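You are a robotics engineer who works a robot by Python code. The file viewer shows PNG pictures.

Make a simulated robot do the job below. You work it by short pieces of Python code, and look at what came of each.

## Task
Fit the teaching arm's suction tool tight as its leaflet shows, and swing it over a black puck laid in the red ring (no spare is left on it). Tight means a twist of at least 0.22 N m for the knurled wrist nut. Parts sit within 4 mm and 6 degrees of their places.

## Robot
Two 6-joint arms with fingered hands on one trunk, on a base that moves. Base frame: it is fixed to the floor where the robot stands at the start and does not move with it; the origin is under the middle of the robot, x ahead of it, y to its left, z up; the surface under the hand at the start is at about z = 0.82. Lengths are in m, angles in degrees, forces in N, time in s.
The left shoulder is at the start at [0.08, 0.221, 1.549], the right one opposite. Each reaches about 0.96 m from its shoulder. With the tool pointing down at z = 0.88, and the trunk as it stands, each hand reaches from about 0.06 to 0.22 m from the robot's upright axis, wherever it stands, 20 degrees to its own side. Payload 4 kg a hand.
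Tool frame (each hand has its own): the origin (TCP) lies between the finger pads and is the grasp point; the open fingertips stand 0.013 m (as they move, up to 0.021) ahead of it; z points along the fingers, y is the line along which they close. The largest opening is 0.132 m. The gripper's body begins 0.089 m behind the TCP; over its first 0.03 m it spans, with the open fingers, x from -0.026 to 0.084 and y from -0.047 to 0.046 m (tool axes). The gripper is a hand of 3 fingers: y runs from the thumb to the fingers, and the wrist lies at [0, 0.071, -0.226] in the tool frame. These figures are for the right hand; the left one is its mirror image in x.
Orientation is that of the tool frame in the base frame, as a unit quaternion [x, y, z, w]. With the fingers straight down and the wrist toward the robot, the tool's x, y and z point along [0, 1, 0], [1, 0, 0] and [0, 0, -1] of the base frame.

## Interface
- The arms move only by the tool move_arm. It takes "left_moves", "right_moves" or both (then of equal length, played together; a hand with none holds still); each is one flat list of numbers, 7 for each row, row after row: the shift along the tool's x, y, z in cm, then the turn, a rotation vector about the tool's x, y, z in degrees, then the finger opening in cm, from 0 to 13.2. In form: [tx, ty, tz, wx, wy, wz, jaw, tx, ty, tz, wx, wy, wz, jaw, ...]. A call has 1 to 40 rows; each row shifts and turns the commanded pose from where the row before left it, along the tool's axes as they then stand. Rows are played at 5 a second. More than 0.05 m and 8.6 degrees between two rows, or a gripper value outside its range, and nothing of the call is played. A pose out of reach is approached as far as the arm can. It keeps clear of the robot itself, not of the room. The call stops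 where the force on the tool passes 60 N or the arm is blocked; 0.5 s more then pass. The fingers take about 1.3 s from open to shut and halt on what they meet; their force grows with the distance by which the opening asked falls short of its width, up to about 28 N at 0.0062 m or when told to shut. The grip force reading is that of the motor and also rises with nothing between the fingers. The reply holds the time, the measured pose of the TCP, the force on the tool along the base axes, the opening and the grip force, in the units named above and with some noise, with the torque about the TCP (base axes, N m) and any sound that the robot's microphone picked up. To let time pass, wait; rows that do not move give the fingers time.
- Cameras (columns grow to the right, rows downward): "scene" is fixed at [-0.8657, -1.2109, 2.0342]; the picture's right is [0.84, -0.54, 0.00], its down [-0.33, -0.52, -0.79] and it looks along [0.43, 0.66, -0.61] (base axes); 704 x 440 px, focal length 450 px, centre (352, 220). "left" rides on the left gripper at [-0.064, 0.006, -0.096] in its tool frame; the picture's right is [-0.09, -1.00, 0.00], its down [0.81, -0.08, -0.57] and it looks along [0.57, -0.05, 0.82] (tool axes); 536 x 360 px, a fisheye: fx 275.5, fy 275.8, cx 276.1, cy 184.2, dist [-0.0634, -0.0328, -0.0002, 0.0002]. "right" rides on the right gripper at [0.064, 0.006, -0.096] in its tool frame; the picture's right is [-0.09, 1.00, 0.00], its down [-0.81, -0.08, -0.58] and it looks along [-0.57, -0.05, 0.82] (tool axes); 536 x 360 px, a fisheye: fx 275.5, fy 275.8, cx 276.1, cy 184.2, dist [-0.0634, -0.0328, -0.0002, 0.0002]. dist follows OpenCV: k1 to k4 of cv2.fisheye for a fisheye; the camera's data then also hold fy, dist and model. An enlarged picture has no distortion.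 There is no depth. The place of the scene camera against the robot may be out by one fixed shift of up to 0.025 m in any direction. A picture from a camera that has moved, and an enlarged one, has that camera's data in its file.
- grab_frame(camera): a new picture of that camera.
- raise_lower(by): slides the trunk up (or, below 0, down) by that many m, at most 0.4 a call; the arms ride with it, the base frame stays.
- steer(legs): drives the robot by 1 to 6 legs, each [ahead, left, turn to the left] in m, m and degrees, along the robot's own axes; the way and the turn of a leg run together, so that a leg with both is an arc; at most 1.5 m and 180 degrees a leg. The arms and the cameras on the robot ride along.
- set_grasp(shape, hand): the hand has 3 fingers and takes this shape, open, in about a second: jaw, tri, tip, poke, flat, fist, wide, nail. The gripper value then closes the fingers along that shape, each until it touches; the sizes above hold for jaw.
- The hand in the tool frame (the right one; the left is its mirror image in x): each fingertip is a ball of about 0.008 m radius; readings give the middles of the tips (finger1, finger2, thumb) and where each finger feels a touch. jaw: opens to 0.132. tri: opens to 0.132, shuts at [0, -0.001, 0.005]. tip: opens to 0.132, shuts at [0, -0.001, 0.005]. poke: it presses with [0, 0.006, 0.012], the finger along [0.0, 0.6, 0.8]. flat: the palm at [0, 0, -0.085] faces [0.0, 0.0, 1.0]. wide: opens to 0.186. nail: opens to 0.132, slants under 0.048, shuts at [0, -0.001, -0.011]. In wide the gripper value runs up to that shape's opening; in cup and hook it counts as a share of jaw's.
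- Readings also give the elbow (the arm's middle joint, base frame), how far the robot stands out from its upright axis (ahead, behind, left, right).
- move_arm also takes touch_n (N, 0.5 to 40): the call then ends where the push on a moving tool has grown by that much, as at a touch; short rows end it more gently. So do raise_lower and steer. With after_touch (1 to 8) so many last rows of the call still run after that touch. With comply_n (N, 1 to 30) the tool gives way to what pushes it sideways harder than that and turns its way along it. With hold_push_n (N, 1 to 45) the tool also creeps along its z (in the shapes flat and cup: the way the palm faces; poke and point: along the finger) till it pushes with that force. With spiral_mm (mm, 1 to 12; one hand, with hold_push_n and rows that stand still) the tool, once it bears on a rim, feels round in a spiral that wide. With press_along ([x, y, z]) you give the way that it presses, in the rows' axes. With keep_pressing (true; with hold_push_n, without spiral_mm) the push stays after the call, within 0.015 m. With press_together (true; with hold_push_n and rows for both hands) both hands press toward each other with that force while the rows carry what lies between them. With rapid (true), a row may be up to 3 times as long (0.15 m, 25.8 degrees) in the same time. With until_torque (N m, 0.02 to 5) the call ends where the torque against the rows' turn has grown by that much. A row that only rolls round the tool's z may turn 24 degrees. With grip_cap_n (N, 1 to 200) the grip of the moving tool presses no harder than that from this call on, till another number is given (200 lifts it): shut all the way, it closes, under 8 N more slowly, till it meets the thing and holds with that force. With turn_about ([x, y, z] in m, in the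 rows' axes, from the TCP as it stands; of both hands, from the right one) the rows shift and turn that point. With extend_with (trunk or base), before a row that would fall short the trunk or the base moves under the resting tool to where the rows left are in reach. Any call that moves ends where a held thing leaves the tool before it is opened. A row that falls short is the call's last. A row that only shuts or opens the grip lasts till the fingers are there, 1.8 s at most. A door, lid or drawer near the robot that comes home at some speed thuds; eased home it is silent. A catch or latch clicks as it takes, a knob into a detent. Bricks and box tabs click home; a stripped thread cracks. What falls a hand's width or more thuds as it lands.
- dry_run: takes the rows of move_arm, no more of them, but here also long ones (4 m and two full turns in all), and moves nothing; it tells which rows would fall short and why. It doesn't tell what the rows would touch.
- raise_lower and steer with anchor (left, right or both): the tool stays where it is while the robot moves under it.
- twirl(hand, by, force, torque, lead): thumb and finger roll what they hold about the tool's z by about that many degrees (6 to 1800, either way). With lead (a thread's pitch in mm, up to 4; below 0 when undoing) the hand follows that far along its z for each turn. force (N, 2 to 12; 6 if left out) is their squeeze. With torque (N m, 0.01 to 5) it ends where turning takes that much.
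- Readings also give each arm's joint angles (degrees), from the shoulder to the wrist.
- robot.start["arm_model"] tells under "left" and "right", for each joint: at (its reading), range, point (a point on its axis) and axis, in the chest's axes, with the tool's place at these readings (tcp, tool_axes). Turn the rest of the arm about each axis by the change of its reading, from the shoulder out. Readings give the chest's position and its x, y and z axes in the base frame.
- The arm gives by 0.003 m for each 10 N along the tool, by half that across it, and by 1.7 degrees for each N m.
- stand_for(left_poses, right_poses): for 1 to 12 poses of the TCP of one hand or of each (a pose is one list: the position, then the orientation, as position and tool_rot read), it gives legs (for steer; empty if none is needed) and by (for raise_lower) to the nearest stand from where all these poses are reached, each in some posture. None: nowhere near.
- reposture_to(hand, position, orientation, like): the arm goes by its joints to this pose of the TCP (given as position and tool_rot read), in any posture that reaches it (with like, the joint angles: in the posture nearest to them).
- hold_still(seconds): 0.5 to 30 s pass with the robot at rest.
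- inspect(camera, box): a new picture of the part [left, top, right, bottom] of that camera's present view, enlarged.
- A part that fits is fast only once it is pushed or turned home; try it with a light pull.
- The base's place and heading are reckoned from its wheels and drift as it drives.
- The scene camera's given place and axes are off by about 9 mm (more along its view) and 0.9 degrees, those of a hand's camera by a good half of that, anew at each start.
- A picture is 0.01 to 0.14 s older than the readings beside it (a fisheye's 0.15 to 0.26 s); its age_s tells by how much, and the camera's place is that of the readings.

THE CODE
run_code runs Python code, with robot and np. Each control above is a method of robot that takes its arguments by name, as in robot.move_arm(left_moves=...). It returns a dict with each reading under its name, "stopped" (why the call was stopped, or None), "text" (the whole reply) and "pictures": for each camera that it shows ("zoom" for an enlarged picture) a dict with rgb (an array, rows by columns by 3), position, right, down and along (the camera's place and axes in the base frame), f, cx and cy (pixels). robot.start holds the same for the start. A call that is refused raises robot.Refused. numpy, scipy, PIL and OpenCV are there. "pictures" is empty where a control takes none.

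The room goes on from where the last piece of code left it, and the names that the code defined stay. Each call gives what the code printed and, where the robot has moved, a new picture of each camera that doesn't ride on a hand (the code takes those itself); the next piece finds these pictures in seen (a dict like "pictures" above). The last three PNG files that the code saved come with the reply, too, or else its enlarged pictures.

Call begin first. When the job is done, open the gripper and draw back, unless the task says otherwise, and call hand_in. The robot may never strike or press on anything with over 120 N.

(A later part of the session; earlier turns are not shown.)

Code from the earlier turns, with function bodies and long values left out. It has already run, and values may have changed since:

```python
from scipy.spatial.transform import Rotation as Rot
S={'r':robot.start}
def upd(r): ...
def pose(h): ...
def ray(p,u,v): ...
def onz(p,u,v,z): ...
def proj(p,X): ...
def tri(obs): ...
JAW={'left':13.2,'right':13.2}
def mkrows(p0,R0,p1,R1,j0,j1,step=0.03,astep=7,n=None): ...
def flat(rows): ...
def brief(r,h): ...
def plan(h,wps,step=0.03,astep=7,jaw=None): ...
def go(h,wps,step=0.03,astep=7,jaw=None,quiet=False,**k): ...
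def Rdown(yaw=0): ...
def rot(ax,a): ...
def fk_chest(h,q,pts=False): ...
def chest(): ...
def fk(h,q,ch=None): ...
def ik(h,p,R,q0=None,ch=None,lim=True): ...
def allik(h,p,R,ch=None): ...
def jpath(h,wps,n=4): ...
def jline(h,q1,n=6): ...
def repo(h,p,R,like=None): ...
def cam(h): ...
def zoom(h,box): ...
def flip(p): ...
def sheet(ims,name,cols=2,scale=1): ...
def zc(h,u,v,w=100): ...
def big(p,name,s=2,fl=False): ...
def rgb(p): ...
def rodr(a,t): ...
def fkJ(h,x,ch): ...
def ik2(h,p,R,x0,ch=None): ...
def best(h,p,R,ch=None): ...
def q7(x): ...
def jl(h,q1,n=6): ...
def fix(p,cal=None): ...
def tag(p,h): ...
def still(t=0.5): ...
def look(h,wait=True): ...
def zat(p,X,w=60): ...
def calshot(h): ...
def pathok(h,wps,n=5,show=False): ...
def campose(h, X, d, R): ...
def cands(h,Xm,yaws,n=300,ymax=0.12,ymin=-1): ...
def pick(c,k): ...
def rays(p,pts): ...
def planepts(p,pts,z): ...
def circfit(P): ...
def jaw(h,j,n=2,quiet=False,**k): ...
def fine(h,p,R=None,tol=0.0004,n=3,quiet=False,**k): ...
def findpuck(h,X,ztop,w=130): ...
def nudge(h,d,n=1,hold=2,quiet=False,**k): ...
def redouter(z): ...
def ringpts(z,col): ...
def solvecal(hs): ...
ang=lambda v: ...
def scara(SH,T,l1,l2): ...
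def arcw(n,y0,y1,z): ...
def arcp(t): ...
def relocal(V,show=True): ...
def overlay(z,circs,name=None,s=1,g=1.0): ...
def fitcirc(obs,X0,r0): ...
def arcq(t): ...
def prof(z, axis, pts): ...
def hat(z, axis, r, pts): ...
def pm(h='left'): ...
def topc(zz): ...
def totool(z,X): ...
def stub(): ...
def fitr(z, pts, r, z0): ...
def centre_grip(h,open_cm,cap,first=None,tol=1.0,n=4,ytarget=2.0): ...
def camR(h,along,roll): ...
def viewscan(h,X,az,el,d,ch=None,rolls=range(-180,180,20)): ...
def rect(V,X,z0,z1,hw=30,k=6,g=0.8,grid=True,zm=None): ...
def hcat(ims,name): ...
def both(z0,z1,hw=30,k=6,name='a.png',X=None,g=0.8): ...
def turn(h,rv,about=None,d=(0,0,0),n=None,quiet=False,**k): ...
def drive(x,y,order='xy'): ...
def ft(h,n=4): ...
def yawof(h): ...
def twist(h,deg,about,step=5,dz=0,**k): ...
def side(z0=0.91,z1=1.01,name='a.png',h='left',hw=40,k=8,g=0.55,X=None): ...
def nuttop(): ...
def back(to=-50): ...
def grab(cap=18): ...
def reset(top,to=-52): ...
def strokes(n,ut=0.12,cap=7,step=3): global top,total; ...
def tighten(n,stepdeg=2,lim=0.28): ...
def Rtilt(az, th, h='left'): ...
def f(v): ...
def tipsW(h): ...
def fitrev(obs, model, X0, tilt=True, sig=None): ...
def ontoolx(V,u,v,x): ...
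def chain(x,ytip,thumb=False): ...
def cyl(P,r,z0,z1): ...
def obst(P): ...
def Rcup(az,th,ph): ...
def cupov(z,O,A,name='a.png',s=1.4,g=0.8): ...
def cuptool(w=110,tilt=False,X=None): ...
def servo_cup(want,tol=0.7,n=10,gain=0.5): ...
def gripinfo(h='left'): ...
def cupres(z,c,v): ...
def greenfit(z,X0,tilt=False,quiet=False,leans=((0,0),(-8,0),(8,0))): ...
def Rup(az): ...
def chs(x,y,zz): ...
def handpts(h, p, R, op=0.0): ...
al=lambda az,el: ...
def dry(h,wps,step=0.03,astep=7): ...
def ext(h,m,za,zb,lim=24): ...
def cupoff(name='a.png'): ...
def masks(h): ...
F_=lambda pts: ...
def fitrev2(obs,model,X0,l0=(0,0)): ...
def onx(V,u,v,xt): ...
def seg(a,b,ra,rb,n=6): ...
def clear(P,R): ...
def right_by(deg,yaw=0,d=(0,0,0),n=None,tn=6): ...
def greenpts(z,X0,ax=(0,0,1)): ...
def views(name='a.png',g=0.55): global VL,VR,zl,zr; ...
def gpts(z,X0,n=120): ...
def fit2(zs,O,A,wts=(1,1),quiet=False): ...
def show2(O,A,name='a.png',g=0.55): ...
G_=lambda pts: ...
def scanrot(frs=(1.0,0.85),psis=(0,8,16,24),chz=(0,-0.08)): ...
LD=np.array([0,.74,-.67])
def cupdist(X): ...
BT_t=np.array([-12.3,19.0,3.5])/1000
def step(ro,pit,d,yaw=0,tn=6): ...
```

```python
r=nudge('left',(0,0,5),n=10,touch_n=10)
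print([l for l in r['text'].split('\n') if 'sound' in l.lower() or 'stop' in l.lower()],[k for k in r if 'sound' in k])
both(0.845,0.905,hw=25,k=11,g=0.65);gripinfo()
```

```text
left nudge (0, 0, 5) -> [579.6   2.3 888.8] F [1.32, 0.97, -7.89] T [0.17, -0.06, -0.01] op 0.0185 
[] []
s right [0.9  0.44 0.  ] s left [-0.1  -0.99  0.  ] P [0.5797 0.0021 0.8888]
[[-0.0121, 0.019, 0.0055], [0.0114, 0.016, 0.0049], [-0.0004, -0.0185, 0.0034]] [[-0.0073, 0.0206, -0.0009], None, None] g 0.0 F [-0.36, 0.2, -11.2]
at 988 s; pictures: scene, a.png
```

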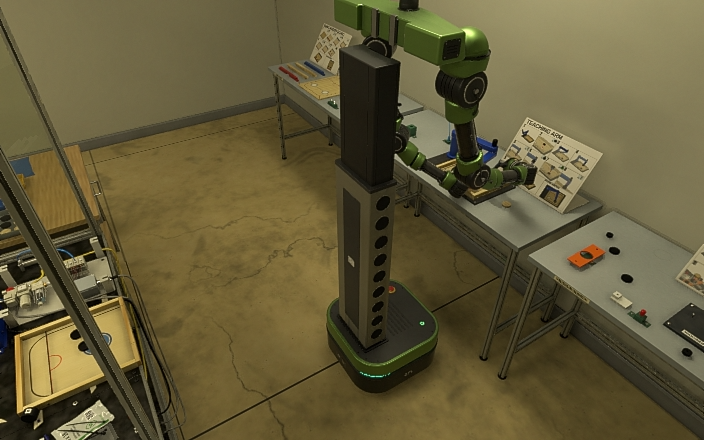

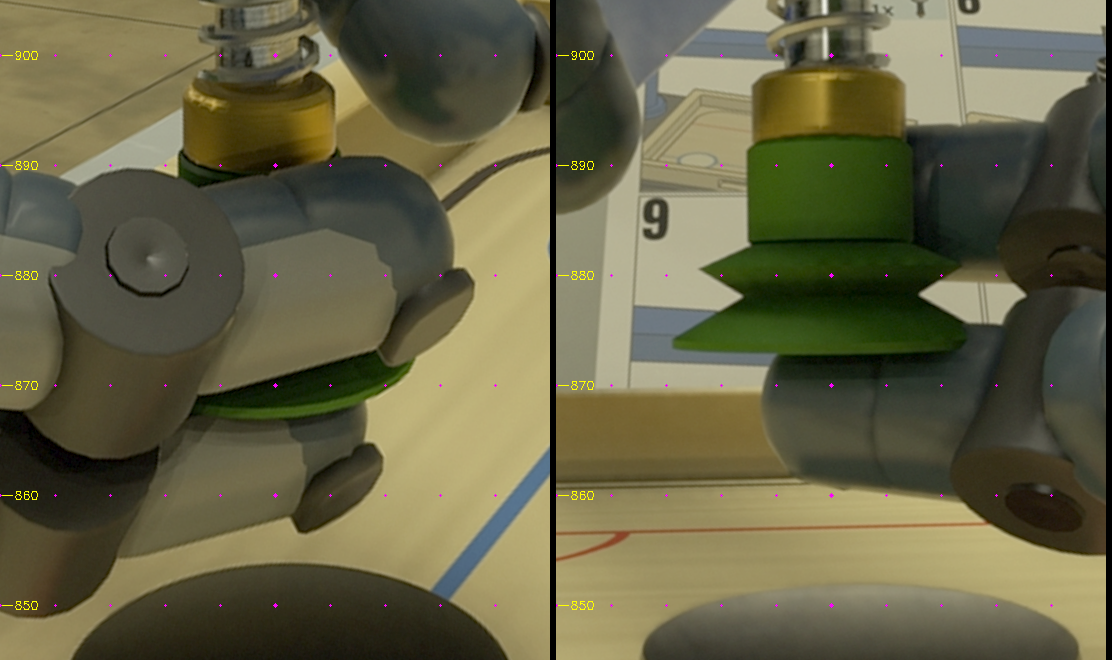

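```python
for i in range(3):
    r=nudge('left',(0.3,0,-2),n=2)
    gripinfo()
    if S['r']['left_mean force'][2]>0.8: break
both(0.845,0.905,hw=25,k=11,g=0.65)
```

```text
left nudge (0.3, 0, -2) -> [580.2   0.1 887.2] F [0.26, -1.39, -6.89] T [0.06, -0.04, 0.0] op 0.0173 
[[-0.012, 0.0156, 0.0049], [0.0114, 0.016, 0.0049], [-0.0004, -0.0185, 0.0034]] [[-0.0072, 0.0164, -0.0007], [0.0043, 0.0164, 0.0034], None] g 0.1 F [1.16, -1.65, -6.6]
left nudge (0.3, 0, -2) -> [578.7   1.1 885. ] F [0.41, -1.31, -2.13] T [-0.02, 0.02, 0.0] op 0.0182 
[[-0.0121, 0.0169, 0.0048], [0.0124, 0.0169, 0.0058], [-0.0004, -0.0185, 0.0034]] [[-0.0056, 0.016, -0.0012], [0.0048, 0.015, 0.0031], None] g 0.1 F [-0.18, -0.68, -0.65]
left nudge (0.3, 0, -2) -> [579.7  -0.7 883.8] F [0.71, -0.17, 0.83] T [0.03, 0.0, 0.02] op 0.0185 
[[-0.0121, 0.0169, 0.0048], [0.0111, 0.0167, 0.0049], [-0.0004, -0.0185, 0.0034]] [None, [0.0049, 0.014, 0.0024], None] g 0.1 F [0.47, -0.57, 0.53]
s right [0.9  0.44 0.  ] s left [-0.08 -1.    0.  ] P [ 0.5795 -0.0006  0.8837]
at 994 s; pictures: scene, a.png
```

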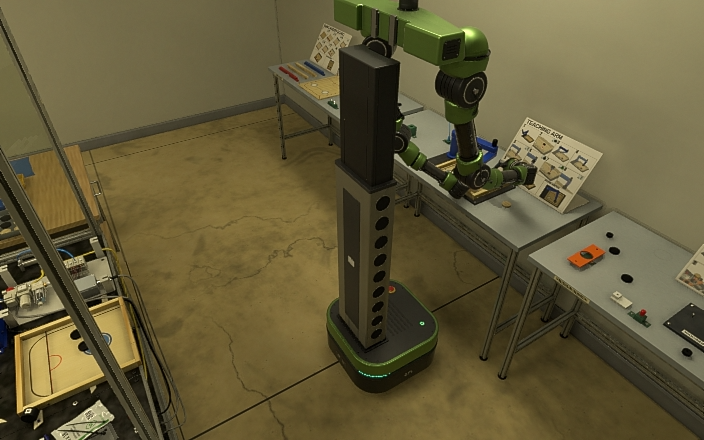

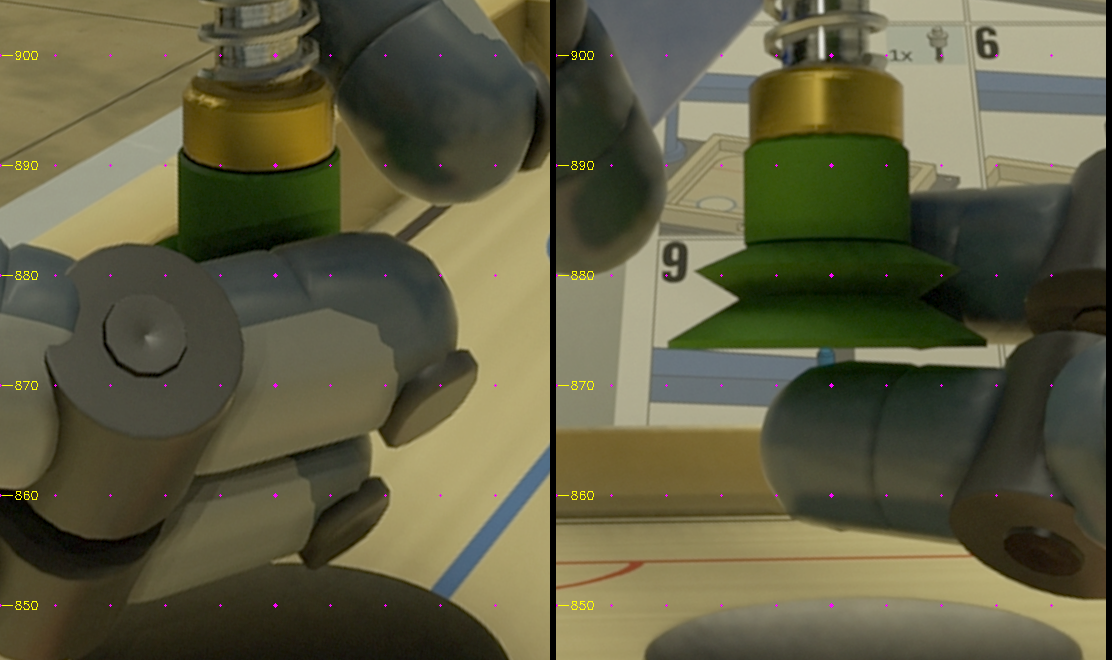

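```python
r=nudge('left',(-0.3,0.3,-1.5),n=3,touch_n=2.5);print(ft('left',2))
both(0.865,0.905,hw=20,k=13,g=0.65,name='a.png')
r=nudge('left',(0.5,-0.5,2),n=2);gripinfo()
```

```text
left nudge (-0.3, 0.3, -1.5) -> [580.    0.3 882.2] F [1.66, -0.39, 1.79] T [-0.05, 0.02, -0.01] op 0.0183 
(array([ 1.16, -0.78,  1.46]), array([-0.02 , -0.01 ,  0.025]))
s right [0.9  0.44 0.  ] s left [-0.09 -1.    0.  ] P [0.5797 0.0003 0.882 ]
left nudge (0.5, -0.5, 2) -> [580.5   1.4 882.9] F [0.43, -0.9, -0.05] T [-0.02, 0.02, 0.01] op 0.018 
[[-0.0121, 0.0169, 0.0048], [0.0122, 0.0167, 0.0045], [-0.0004, -0.0185, 0.0034]] [None, [0.006, 0.015, 0.0019], None] g 0.0 F [0.76, -0.14, -0.38]
at 998 s; pictures: scene, a.png
```

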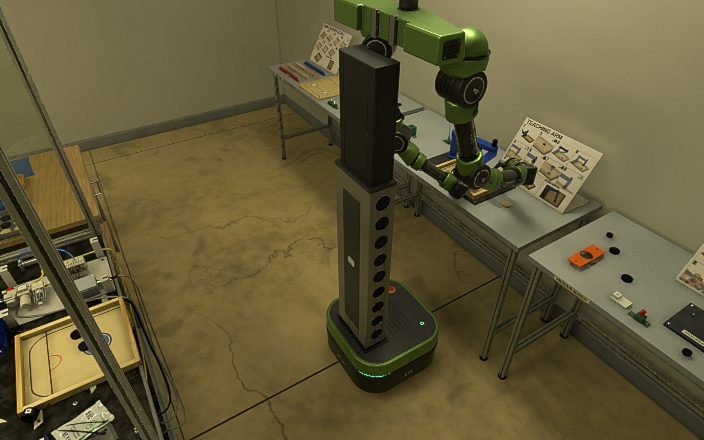

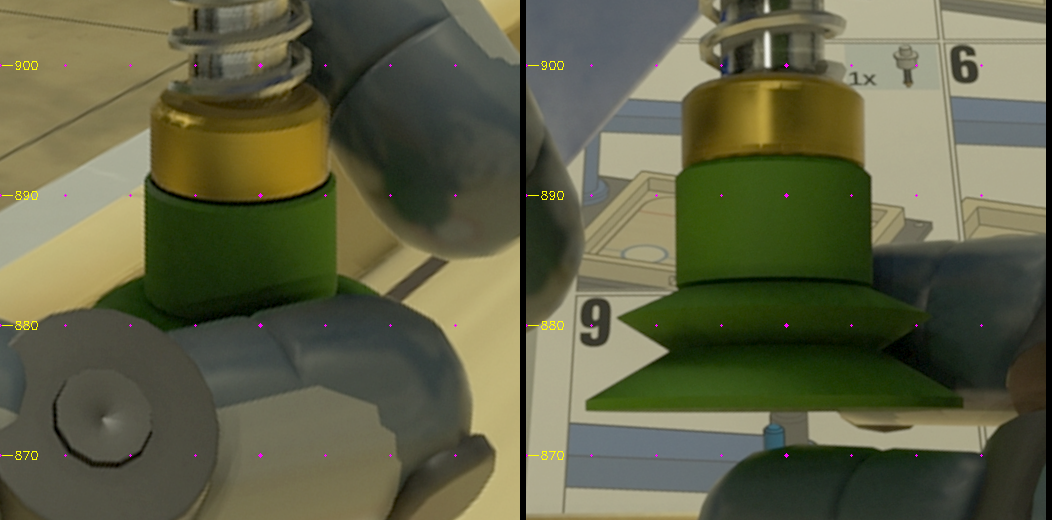

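```python
PR,_=pose('right');go('right',[(PR+[0.005,-0.025,0.02],None)])
P,R=pose('left')
t=R.T@np.array([0.6,-0.3,-R[2,1]*5])/10
rows=[list(t)+[0,0,0,j] for j in (2.75,3.75,4.75,5.75)]+[[0,0,0,0,0,0,5.75]]
JAW['left']=5.75
r=upd(robot.move_arm(left_moves=flat(rows),touch_n=4));brief(r,'left');gripinfo()
P,R=pose('left');print('tips',(P+np.array(S['r']['left_fingertips'])@R.T)*1000)
big(look('left'),'a.png',fl=True);big(look('right'),'b.png',fl=True)
```

```text
right t 998.9 p [ 0.6265 -0.1168  0.9386] y [-0.65  -0.558 -0.516] z [ 0.006  0.676 -0.737] F [0.2, 0.0, 0.8] T [0.05, -0.03, 0.01] op 0.0614 g 0.0 J [3.0, 13.6, 0.0, 67.0, 79.2, -67.7, 111.7] STOP None
left t 1000.3 p [ 0.5818 -0.0019  0.8918] y [-0.027 -0.887 -0.462] z [ 0.869  0.207 -0.449] F [0.9, -0.7, -0.1] T [0.03, 0.01, -0.01] op 0.0565 g 0.0 J [-47.1, 7.8, 0.0, 55.0, -85.0, -94.1, -12.5] STOP None
[[-0.0115, 0.0362, 0.0059], [0.012, 0.0359, 0.0049], [-0.0006, -0.0384, 0.0037]] None g 0.1 F [0.32, 0.19, 0.15]
tips [[580.2811 -27.9109 863.5324]
 [591.0149 -37.5736 882.1001]
 [585.7539  33.2571 907.3198]]
at 1002 s; pictures: scene, a.png, b.png
```

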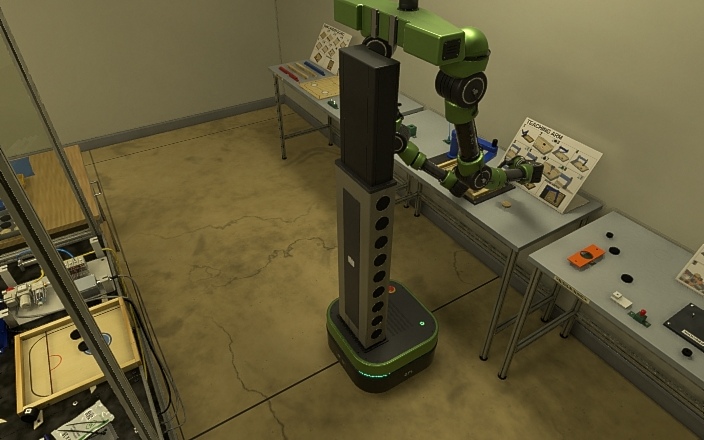

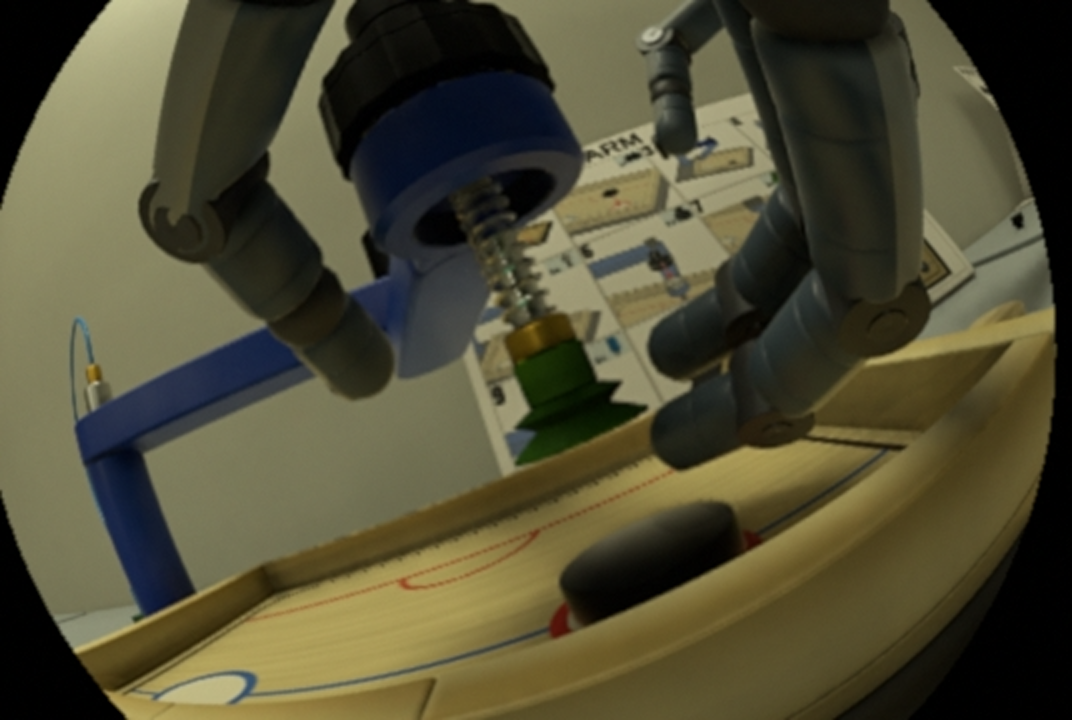

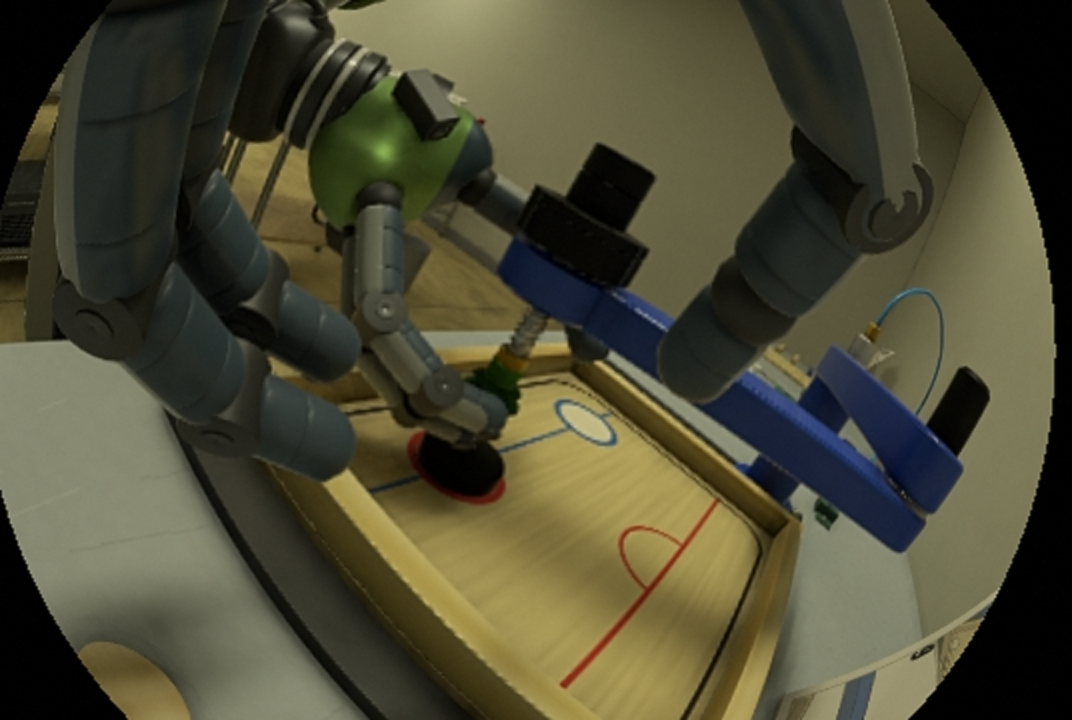

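```python
P,R=pose('left')
t=R.T@np.array([-0.5,0,3.0])/10
rows=[list(t)+[0,0,0,j] for j in (6.6,7.4)]+[[0,0,0,0,0,0,7.4]]
JAW['left']=7.4
r=upd(robot.move_arm(left_moves=flat(rows),touch_n=4))
P,R=pose('left')
wps=[(P+[-0.012,0,0.014],None),(P+[-0.07,0,0.06],None)]
print(pathok('left',wps))
r=go('left',wps,step=0.008,touch_n=4)
both(0.83,0.93,hw=35,k=7)
```

```text
11.218856736476269
left t 1006.9 p [ 0.5116 -0.0013  0.9618] y [-0.027 -0.887 -0.462] z [ 0.869  0.207 -0.449] F [-0.2, 0.5, 1.1] T [0.02, 0.0, 0.01] op 0.0732 g 0.2 J [-56.3, -4.7, 0.0, 82.2, -84.1, -104.1, -26.4] STOP None
s right [0.91 0.41 0.  ] s left [-0.05 -1.    0.  ] P [ 0.5116 -0.0012  0.9618]
at 1007 s; pictures: scene, a.png
```

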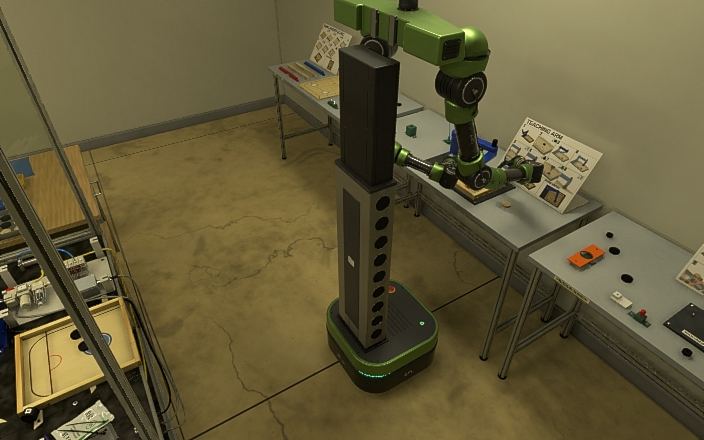

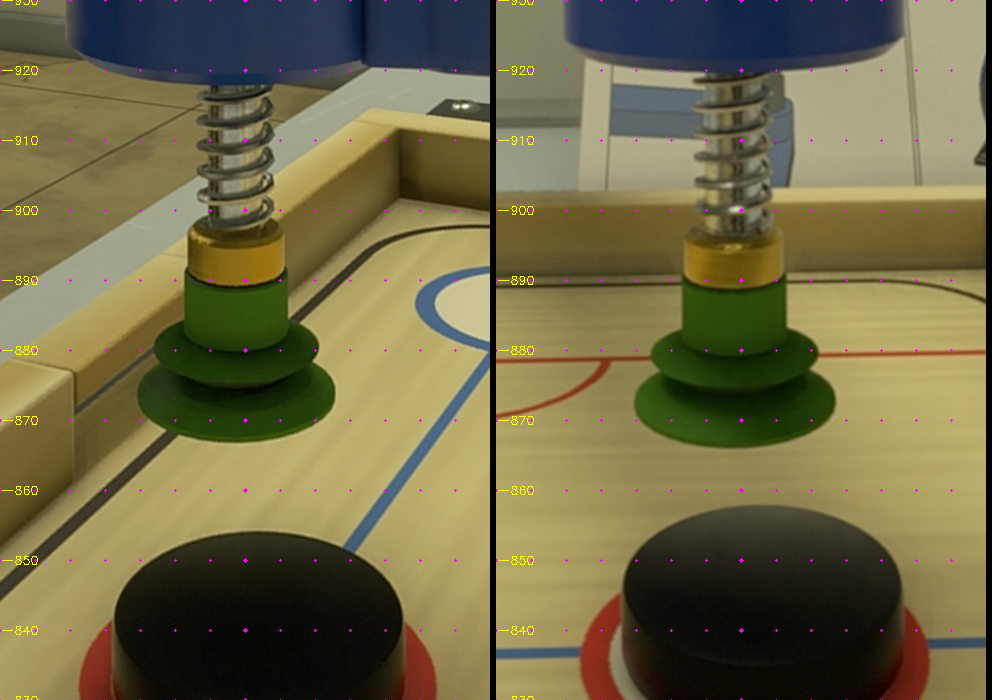

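```python
wps=[((0.60,-0.20,1.0),None),((0.47,-0.39,1.06),Rdown(-135))]
print(pathok('right',wps,show=True))
go('right',wps)
for bx,by in [(0.12,0.2),(0.12,0.3),(0.15,0.35)]:
    print('pick',bx,by,[(yw,round(ik2('left',(0.63,0.68,0.86),Rdown(yw),[0,10,90,-40,-80,-100],chs(bx,by,1.55))[1])) for yw in (-60,-75,-90,-105,-120,-135)])
for bx,by in [(0.05,-0.05),(0.05,-0.15),(0.1,-0.1),(0.1,0.0),(0.15,0.1)]:
    print('ins',bx,by,[(yw,round(ik2('left',(0.578,-0.008,1.03),Rdown(yw),[0,10,90,-40,-80,-100],chs(bx,by,1.58))[1])) for yw in (-105,-120,-135,-150,-165,-180)],[(yw,round(ik2('left',(0.578,-0.008,1.03),Rdown(yw),[0,10,90,40,-80,100],chs(bx,by,1.58))[1])) for yw in (75,90,105,120,135)])
```

```text
[ 0.6 -0.2  1. ] [ 14.  11.  81.  76. -81. 121.] 34.2 34.2 wrist [ 0.55 -0.39  1.13] elb [ 0.22 -0.3   1.16]
[ 0.47 -0.39  1.06] [  28.   -1.  122.   40. -104.  121.] 10.7 10.7 wrist [ 0.42 -0.44  1.29] elb [ 0.15 -0.29  1.14]
10.716025730415211
right t 1011.2 p [ 0.4716 -0.3889  1.0626] y [-0.705 -0.709  0.002] z [ 0.002 -0.005 -1.   ] F [-0.1, 0.2, 0.1] T [0.02, 0.02, 0.02] op 0.0618 g 0.0 J [27.7, -1.1, 0.0, 122.5, 39.6, -104.6, 121.4] STOP None
pick 0.12 0.2 [(-60, 20), (-75, 27), (-90, 33), (-105, 37), (-120, 40), (-135, 17)]
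pick 0.12 0.3 [(-60, 25), (-75, 33), (-90, 41), (-105, 45), (-120, 48), (-135, 33)]
pick 0.15 0.35 [(-60, 19), (-75, 27), (-90, 36), (-105, 46), (-120, 55), (-135, 40)]
ins 0.05 -0.05 [(-105, 8), (-120, 17), (-135, 26), (-150, 34), (-165, 35), (-180, 19)] [(75, 16), (90, 25), (105, 33), (120, 37), (135, 21)]
ins 0.05 -0.15 [(-105, 14), (-120, 22), (-135, 31), (-150, 38), (-165, 22), (-180, 4)] [(75, 8), (90, 16), (105, 25), (120, 34), (135, 34)]
ins 0.1 -0.1 [(-105, 7), (-120, 16), (-135, 25), (-150, 34), (-165, 31), (-180, 14)] [(75, 10), (90, 19), (105, 28), (120, 37), (135, 25)]
ins 0.1 0.0 [(-105, 3), (-120, 11), (-135, 20), (-150, 29), (-165, 37), (-180, 28)] [(75, 19), (90, 28), (105, 37), (120, 28), (135, 11)]
ins 0.15 0.1 [(-105, -3), (-120, 5), (-135, 13), (-150, 22), (-165, 30), (-180, 38)] [(75, 28), (90, 36), (105, 30), (120, 13), (135, -5)]
at 1011 s; pictures: scene
```

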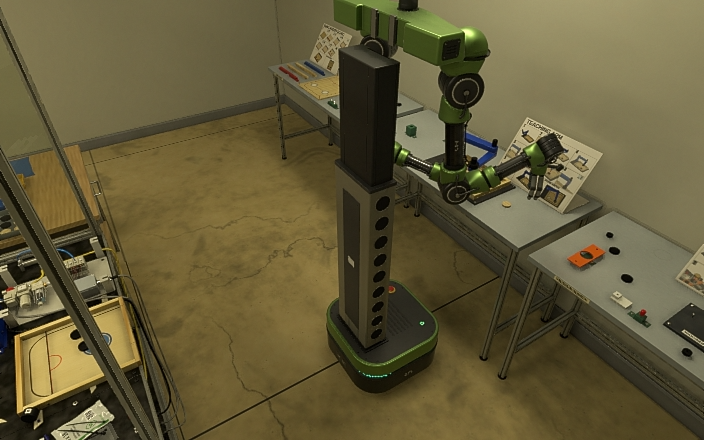

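```python
wps=[((0.50,0.04,0.99),Rtilt(-15,45)),((0.53,0.2,1.02),Rdown(-120))]
print(pathok('left',wps,show=True));dry('left',wps)
go('left',wps,jaw=4.5)
upd(robot.raise_lower(by=0.04));print(S['r']['chest position'])
drive(0.12,0.28,'yx')
wps=[((0.62,0.67,0.95),Rdown(-105))];print(pathok('left',wps,show=True))
go('left',wps)
VL=look('left');big(VL,'a.png',fl=True)
```

```text
[0.5  0.04 0.99] [-37. -20. 116. -55. -80. -46.] 31.2 16.2 wrist [0.33 0.01 1.15] elb [0.06 0.23 1.15]
[0.53 0.2  1.02] [  -3.   -1.  114.  -36.  -93. -124.] 21.6 16.2 wrist [0.49 0.14 1.25] elb [0.17 0.17 1.14]
16.207248136678828
12 every row is in reach
left fingertips at the last pose, as now bent (base frame): [[0.497, 0.167, 1.015], [0.518, 0.155, 1.015], [0.553, 0.24, 1.016]]
left t 1014.3 p [0.5296 0.2    1.0201] y [-0.493 -0.87   0.002] z [-0.006  0.002 -1.   ] F [-0.3, -0.8, 0.4] T [0.02, 0.03, -0.01] op 0.0443 g 0.0 J [-3.6, -1.1, 0.0, 115.0, -36.1, -94.1, -123.3] STOP None
[0.0517, -0.0445, 1.5573]
[0.1185, 0.2722, -1.8] None [0.5376, -0.071, 1.1038] [0.5956, 0.5176, 1.0605]
[0.62 0.67 0.95] [  18.    6.   89.  -35.  -74. -117.] 40.6 24.9 wrist [0.6  0.6  1.18] elb [0.27 0.51 1.19]
24.897359857457957
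left t 1021.2 p [0.6251 0.6692 0.9505] y [-0.258 -0.966 -0.001] z [-0.004  0.003 -1.   ] F [-0.2, 0.4, -0.5] T [-0.04, 0.0, 0.02] op 0.0443 g 0.0 J [17.4, 5.2, 0.0, 89.6, -35.1, -74.9, -117.2] STOP None
at 1022 s; pictures: scene, a.png
```

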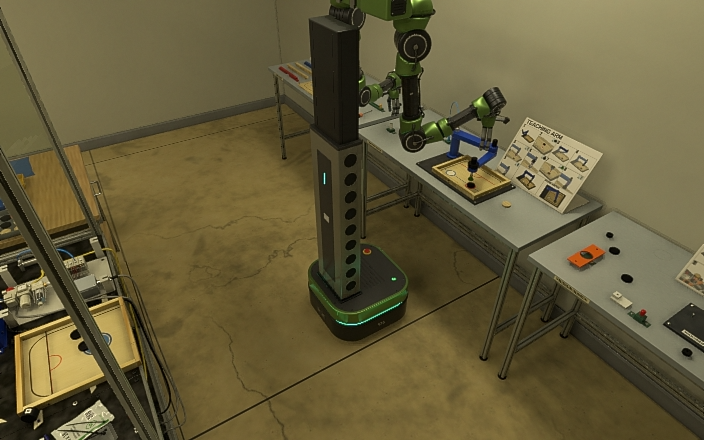

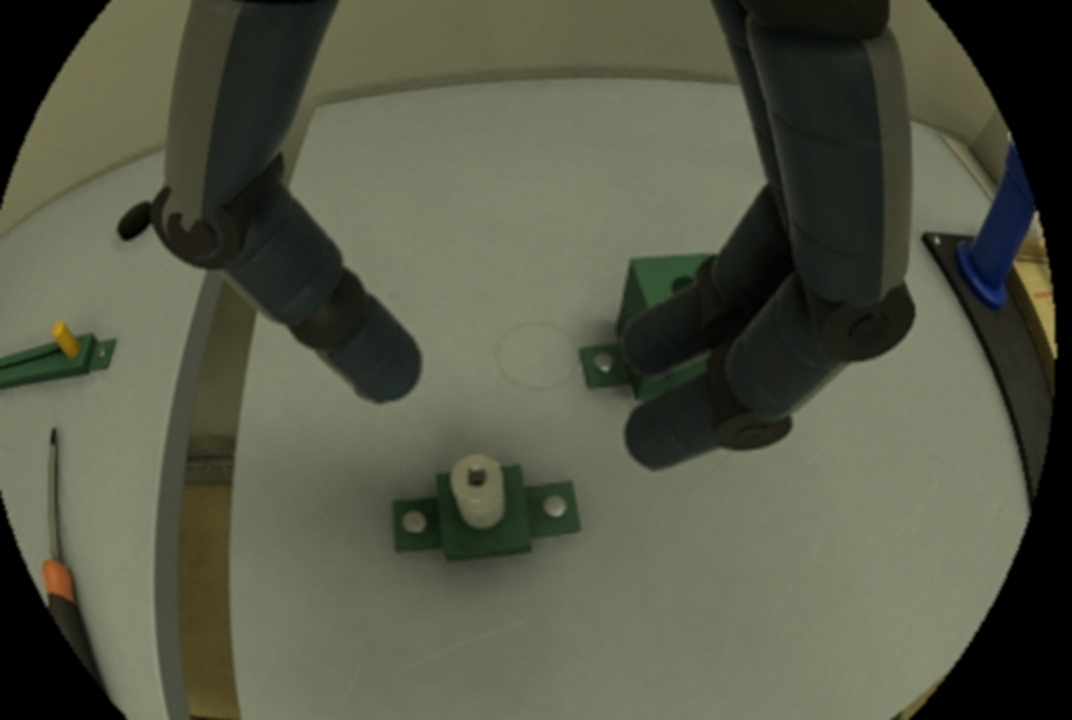

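```python
X=onz(VL,(1072-477)/2,(720-477)/2,0.867);print(X)
go('left',[((X[0],X[1],0.885),None)],step=0.015)
VL=look('left');z=zat(VL,X+[0,0,-0.012],130);overlay(z,[(X,0.009),(X,0.0031),(X-[0,0,0.033],0.009)],'a.png',1.4,0.8)
```

```text
[0.6359 0.6844 0.867 ]
left t 1023.3 p [0.6353 0.6854 0.8851] y [-0.256 -0.967 -0.001] z [-0.004  0.002 -1.   ] F [0.0, -0.1, -0.2] T [0.0, -0.01, -0.02] op 0.0443 g 0.1 J [19.0, 8.8, 0.0, 74.1, -37.3, -64.3, -111.1] STOP None
at 1024 s; pictures: scene, a.png
```

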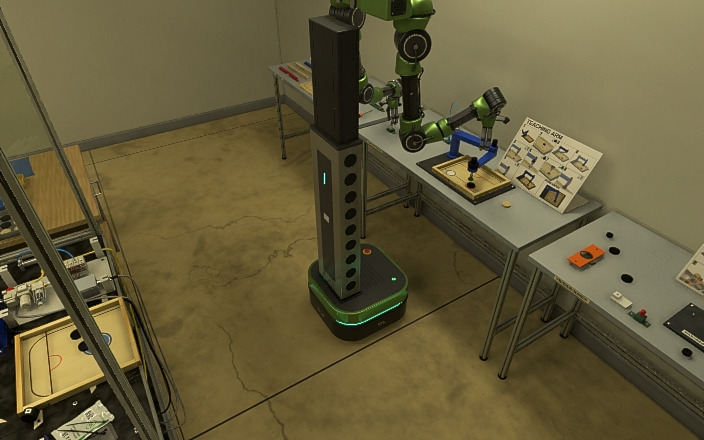

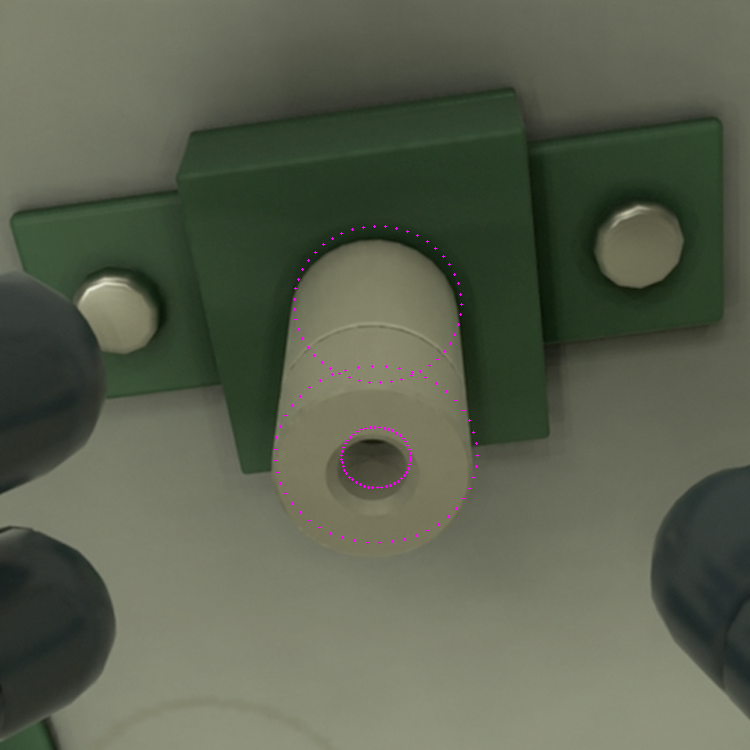

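```python
FIL=onz(z,372/1.4,473/1.4,0.867);print(FIL)
P,R=pose('left')
go('left',[(np.r_[(FIL-R@[0,0.0025,0])[:2],0.863],None)],step=0.006,touch_n=4)
jaw('left',3.0)
VL=look('left');z=zat(VL,FIL+[0,0,-0.012],150);overlay(z,[(FIL,0.0089),(FIL,0.0031),(FIL-[0,0,0.033],0.0089)],'a.png',1.4,0.8);print(totool(z,FIL)*1000)
```

```text
[0.6374 0.6838 0.867 ]
left t 1025.2 p [0.6365 0.6872 0.8617] y [-0.256 -0.967 -0.001] z [-0.004  0.002 -1.   ] F [0.0, -0.4, 0.2] T [-0.01, -0.01, 0.03] op 0.0443 g 0.1 J [19.1, 10.2, 0.0, 68.1, -38.8, -60.7, -108.0] STOP None
left jaw 3.0 op 0.0304 g 0.1 tips [[-0.0121, 0.023, 0.006], [0.0117, 0.0228, 0.0051], [-0.0005, -0.0238, 0.0038]] F [0.9, -0.2, 0.2] None
[ 1.7658  2.9244 -5.4118]
at 1027 s; pictures: scene, a.png
```

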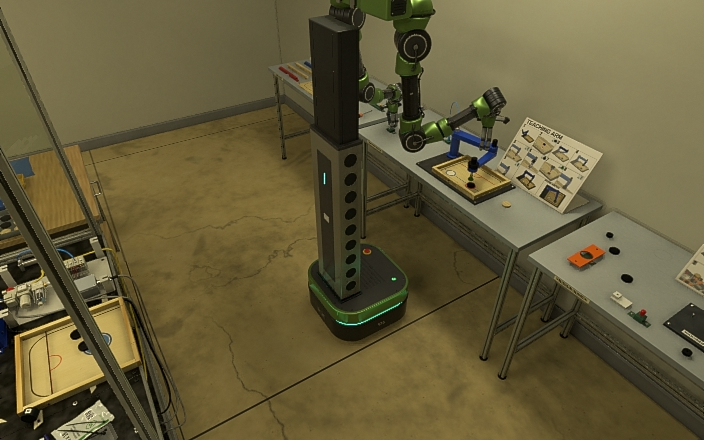

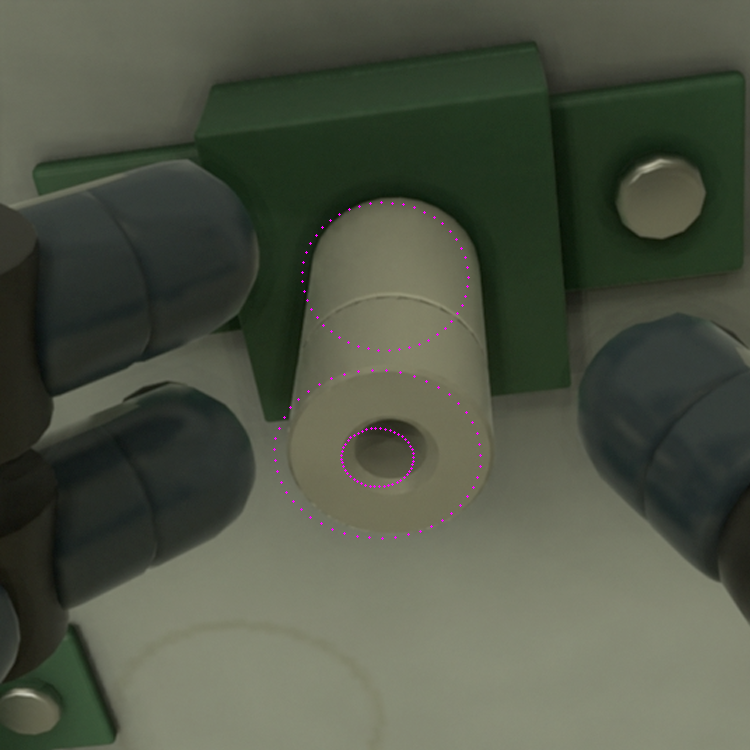

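```python
FIL=onz(z,390/1.4,452/1.4,0.867);t=totool(z,FIL)*1000;print(t)
ok=centre_grip('left',3.0,7,first=(t[0]*0.7,0));print(ok)
VL=look('left');z=zat(VL,FIL+[0,0,-0.012],150);overlay(z,[(FIL,0.0089),(FIL,0.0031),(FIL-[0,0,0.033],0.0089)],'a.png',1.4,0.8);print(totool(z,FIL)*1000)
```

```text
[ 1.0154  1.9305 -5.4072]
tips [[-12.1, 12.6, 5.3], [12.5, 11.3, 4.7], [-0.1, -14.2, 3.8]] centre [-0.3  1.8] 16.0 F [-0.13, 0.18, 0.12] g 4.4 touch [[-0.0077, 0.008, 0.0052], [0.0058, 0.0069, 0.0052], [0.0002, -0.0072, 0.0048]]
True
[-0.0291  1.4856 -4.3021]
at 1031 s; pictures: scene, a.png
```

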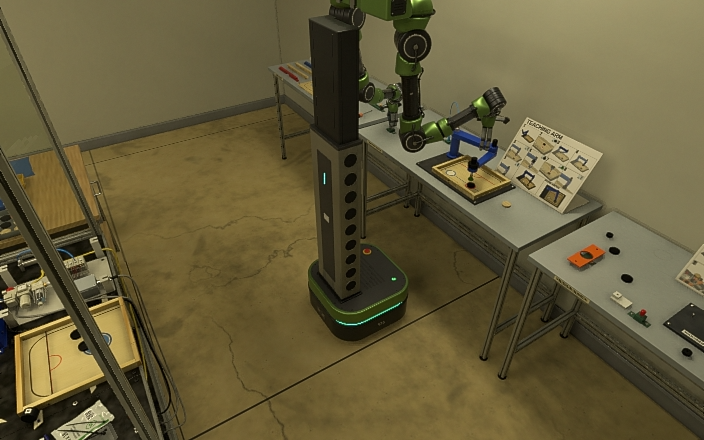

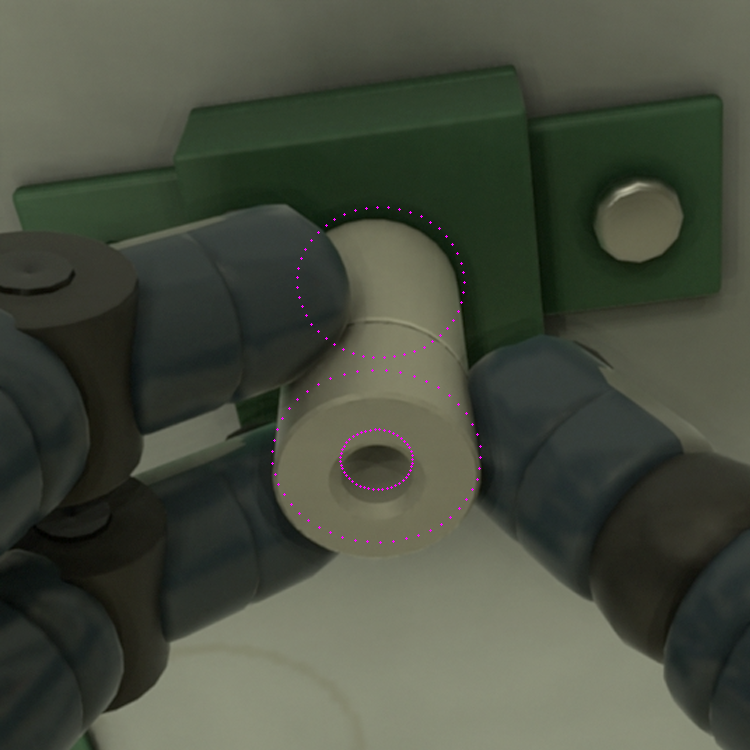

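```python
jaw('left',0,n=3,grip_cap_n=12);gripinfo()
r=nudge('left',(0,0,6),n=6,touch_n=6);gripinfo()
if not r['stopped']:
    r=nudge('left',(0,0,24),n=6,touch_n=6);gripinfo()
VL=look('left');P,R=pose('left');z=zat(VL,P+[0,0,-0.012],150);overlay(z,[],'a.png',1.4,0.8)
```

```text
left jaw 0 op 0.009 g 8.6 tips [[-0.0121, 0.0126, 0.0053], [0.0128, 0.0103, 0.0061], [0.0002, -0.0132, 0.0043]] F [0.7, -0.2, -0.4] None
[[-0.0121, 0.0126, 0.0053], [0.0128, 0.0103, 0.0061], [0.0002, -0.0132, 0.0043]] [[-0.0079, 0.008, 0.0049], [0.0057, 0.0068, 0.0044], [0.0002, -0.0069, 0.0034]] g 8.9 F [0.16, 0.11, -0.24]
left nudge (0, 0, 6) -> [636.3 687.1 868.1] F [-0.07, 0.74, -0.04] T [0.03, 0.02, -0.04] op 0.009 
[[-0.0121, 0.0126, 0.0053], [0.0121, 0.0098, 0.0039], [0.0002, -0.0132, 0.0043]] [[-0.0081, 0.0085, 0.0048], [0.0061, 0.0069, 0.0053], [-0.0003, -0.0075, 0.0049]] g 8.4 F [0.1, 0.01, -0.2]
left nudge (0, 0, 24) -> [637.  685.4 889.7] F [-0.25, -0.26, -0.02] T [-0.02, 0.01, 0.01] op 0.0092 
[[-0.0121, 0.0126, 0.0053], [0.0121, 0.0098, 0.0039], [0.0002, -0.0132, 0.0043]] [[-0.0083, 0.0079, 0.0051], [0.0057, 0.0072, 0.0048], [0.0001, -0.0056, 0.0044]] g 8.3 F [-0.42, 0.56, -0.03]
at 1037 s; pictures: scene, a.png
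```

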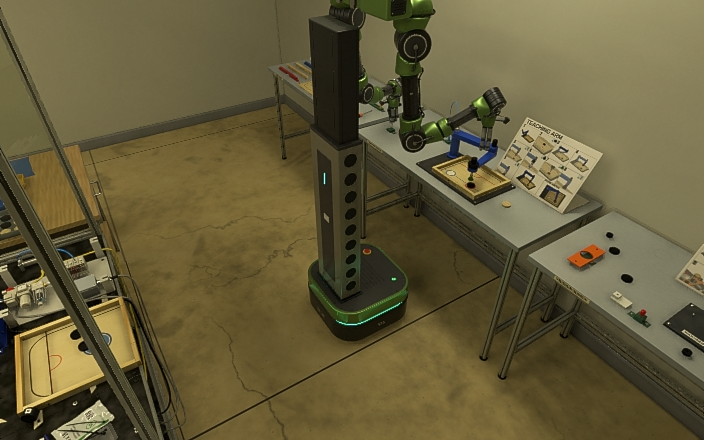

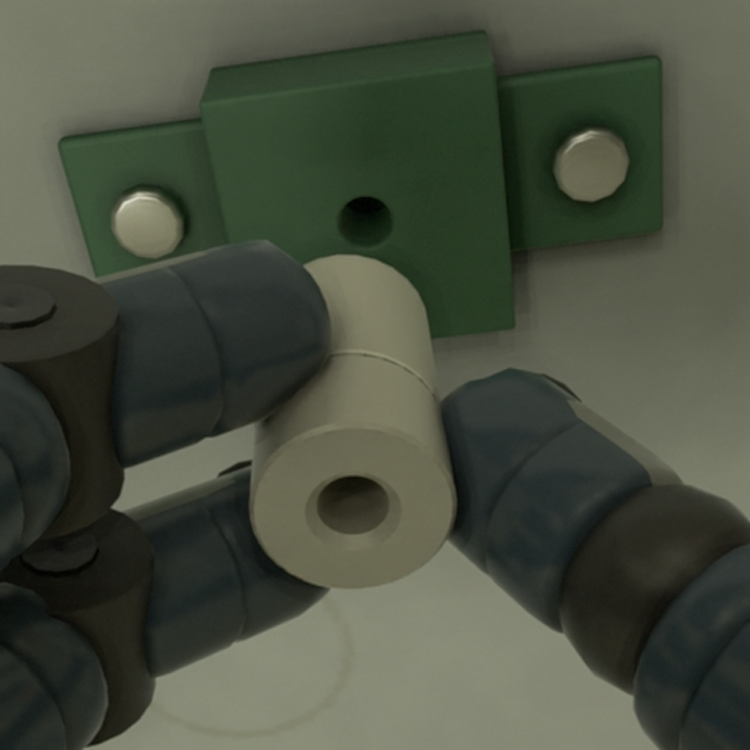

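```python
wps=[((0.635,0.68,0.95),None),((0.59,0.52,1.06),Rdown(-125))];print(pathok('left',wps,show=True))
go('left',wps,step=0.02,astep=5)
drive(0.06,-0.08,'xy');gripinfo()
NT=np.array([0.576,-0.008,0.99])
print(pathok('left',[((0.56,0.04,1.06),Rdown(-135)),(NT+[0,0,0.045],None),(NT+[0,0,0.029],None)],show=True))
for az in (45,60,75):
  for el in (8,18):
    for ro in range(-180,180,20):
        R=camR('right',al(az,el),ro);p=campose('right',NT+[0,0,.008],0.21,R);x,m,Ps=best('right',p,R);H=handpts('right',p,R)
        if m>20 and x[5]>-60: print(az,el,ro,p.round(3),'z',R[:,2].round(2),'x',R[:,0].round(2),x.round(0),round(m),'minz',H[:,2].min().round(3),'wr',Ps[4].round(2),'elb',Ps[2].round(2))
```

```text
[0.635 0.68  0.95 ] [  18.    8.   86.  -35.  -74. -117.] 41.3 41.3 wrist [0.62 0.61 1.18] elb [0.29 0.51 1.19]
[0.59 0.52 1.06] [  -3.   -3.  117.  -34.  -91. -128.] 24.2 24.2 wrist [0.55 0.46 1.29] elb [0.22 0.49 1.18]
24.18876922994363
left t 1040.7 p [0.5892 0.5216 1.0613] y [-0.577 -0.816 -0.007] z [ 0.006  0.005 -1.   ] F [0.1, -0.2, -0.5] T [-0.02, -0.01, 0.0] op 0.0068 g 8.6 J [-2.5, -3.4, 0.0, 117.7, -33.7, -90.5, -128.5] STOP None
[0.0593, -0.0736, -1.7] None [0.486, -0.4183, 1.1011] [0.5343, 0.1754, 1.061]
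[[-0.0121, 0.0126, 0.0053], [0.0127, 0.0104, 0.0049], [0.0003, -0.0115, 0.0036]] [[-0.008, 0.0096, 0.0052], [0.0056, 0.0072, 0.0048], [0.0001, -0.0063, 0.0051]] g 8.8 F [-0.36, -0.15, 0.2]
[0.56 0.04 1.06] [ -21.    4.  109.  -37.  -94. -121.] 20.5 20.5 wrist [ 0.51 -0.01  1.29] elb [0.21 0.12 1.19]
[ 0.576 -0.008  1.035] [ -26.    8.  100.  -38.  -93. -114.] 21.8 20.5 wrist [ 0.53 -0.06  1.26] elb [0.23 0.1  1.19]
[ 0.576 -0.008  1.019] [ -26.    8.   97.  -38.  -91. -113.] 23.9 20.5 wrist [ 0.53 -0.06  1.24] elb [0.23 0.1  1.19]
20.516296471553872
45 8 100 [ 0.511 -0.076  1.011] z [ 0.96  0.17 -0.21] x [ 0.18 -0.98  0.03] [ -53.  -14.   76. -142.  -68.  -40.] 22 minz 0.96 wr [ 0.28 -0.12  0.99] elb [ 0.1  -0.34  1.18]
45 8 120 [ 0.511 -0.076  1.01 ] z [ 0.9  0.2 -0.4] x [ 0.1  -0.96 -0.25] [ -55.  -16.   87. -121.  -61.  -42.] 43 minz 0.968 wr [ 0.28 -0.11  1.04] elb [ 0.09 -0.36  1.19]
45 8 140 [ 0.511 -0.076  1.01 ] z [ 0.79  0.27 -0.55] x [-0.04 -0.87 -0.48] [-53. -18.  97. -99. -55. -46.] 48 minz 0.979 wr [ 0.29 -0.11  1.08] elb [ 0.08 -0.36  1.19]
45 8 160 [ 0.51  -0.075  1.009] z [ 0.66  0.38 -0.65] x [-0.22 -0.73 -0.65] [-47. -19. 105. -75. -50. -54.] 42 minz 0.985 wr [ 0.31 -0.12  1.13] elb [ 0.07 -0.36  1.19]
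45 18 -20 [ 0.512 -0.07   1.029] z [0.53 0.81 0.26] x [-0.48  0.03  0.88] [ -3.  -4.  68.  86. -90. -54.] 25 minz 0.949 wr [ 0.44 -0.29  1.  ] elb [ 0.15 -0.3   1.18]
45 18 0 [ 0.513 -0.071  1.029] z [0.68 0.68 0.29] x [-0.27 -0.14  0.95] [ -7.  -5.  64. 103. -87. -47.] 28 minz 0.959 wr [ 0.41 -0.27  0.97] elb [ 0.14 -0.3   1.18]
45 18 20 [ 0.513 -0.071  1.029] z [0.81 0.53 0.26] x [-0.07 -0.35  0.94] [-14.  -8.  63. 123. -81. -41.] 34 minz 0.954 wr [ 0.37 -0.25  0.95] elb [ 0.12 -0.3   1.18]
45 18 100 [ 0.514 -0.073  1.027] z [ 0.93  0.13 -0.35] x [ 0.18 -0.97  0.12] [ -53.  -17.   88. -134.  -54.  -54.] 30 minz 0.983 wr [ 0.28 -0.12  1.04] elb [ 0.09 -0.36  1.19]
60 8 140 [ 0.531 -0.09   1.01 ] z [ 0.69  0.47 -0.55] x [ 0.19 -0.85 -0.48] [ -34.  -21.   99. -122.  -24.  -27.] 42 minz 0.979 wr [ 0.32 -0.18  1.08] elb [ 0.05 -0.35  1.19]
60 18 40 [ 0.532 -0.086  1.029] z [0.78 0.61 0.16] x [ 0.23 -0.52  0.83] [ -9.  -5.  60. 125. -90. -20.] 25 minz 0.954 wr [ 0.4  -0.27  0.95] elb [ 0.14 -0.3   1.18]
60 18 60 [ 0.533 -0.086  1.029] z [0.86 0.5  0.02] x [ 0.38 -0.67  0.64] [-17. -11.  69. 142. -75. -10.] 22 minz 0.962 wr [ 0.36 -0.24  0.97] elb [ 0.1  -0.31  1.18]
60 18 120 [ 0.533 -0.087  1.026] z [ 0.78  0.35 -0.52] x [ 0.33 -0.93 -0.14] [ -36.  -21.   99. -140.  -26.  -32.] 24 minz 0.997 wr [ 0.32 -0.17  1.09] elb [ 0.05 -0.36  1.19]
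75 8 80 [ 0.554 -0.099  1.012] z [ 0.76  0.65 -0.01] x [ 0.62 -0.72  0.31] [ -9.  -4.  58. 144. -85.  14.] 20 minz 0.945 wr [ 0.4  -0.26  0.95] elb [ 0.14 -0.3   1.18]
75 8 140 [ 0.553 -0.099  1.01 ] z [ 0.55  0.63 -0.55] x [ 0.41 -0.78 -0.48] [-16. -18.  96. 133. -18.  75.] 31 minz 0.979 wr [ 0.38 -0.24  1.08] elb [ 0.06 -0.32  1.19]
75 18 60 [ 0.555 -0.095  1.029] z [0.7  0.71 0.02] x [ 0.54 -0.55  0.64] [ -4.  -2.  61. 125. -92.   6.] 23 minz 0.962 wr [ 0.43 -0.29  0.97] elb [ 0.16 -0.3   1.18]
75 18 80 [ 0.555 -0.095  1.028] z [ 0.75  0.64 -0.16] x [ 0.64 -0.66  0.39] [ -9. -10.  75. 134. -72.  20.] 30 minz 0.969 wr [ 0.4  -0.27  1.  ] elb [ 0.11 -0.3   1.18]
75 18 100 [ 0.555 -0.095  1.027] z [ 0.74  0.58 -0.35] x [ 0.65 -0.75  0.12] [-14. -16.  87. 139. -49.  33.] 25 minz 0.983 wr [ 0.37 -0.25  1.04] elb [ 0.07 -0.31  1.19]
75 18 120 [ 0.555 -0.096  1.026] z [ 0.66  0.54 -0.52] x [ 0.56 -0.82 -0.14] [-18. -18.  97. 137. -26.  50.] 27 minz 0.997 wr [ 0.37 -0.23  1.09] elb [ 0.06 -0.32  1.19]
75 18 140 [ 0.554 -0.096  1.026] z [ 0.52  0.53 -0.67] x [ 0.39 -0.85 -0.36] [-19. -18. 105.  75.  -9. 126.] 42 minz 1.002 wr [ 0.38 -0.22  1.13] elb [ 0.06 -0.32  1.19]
at 1045 s; pictures: scene
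```

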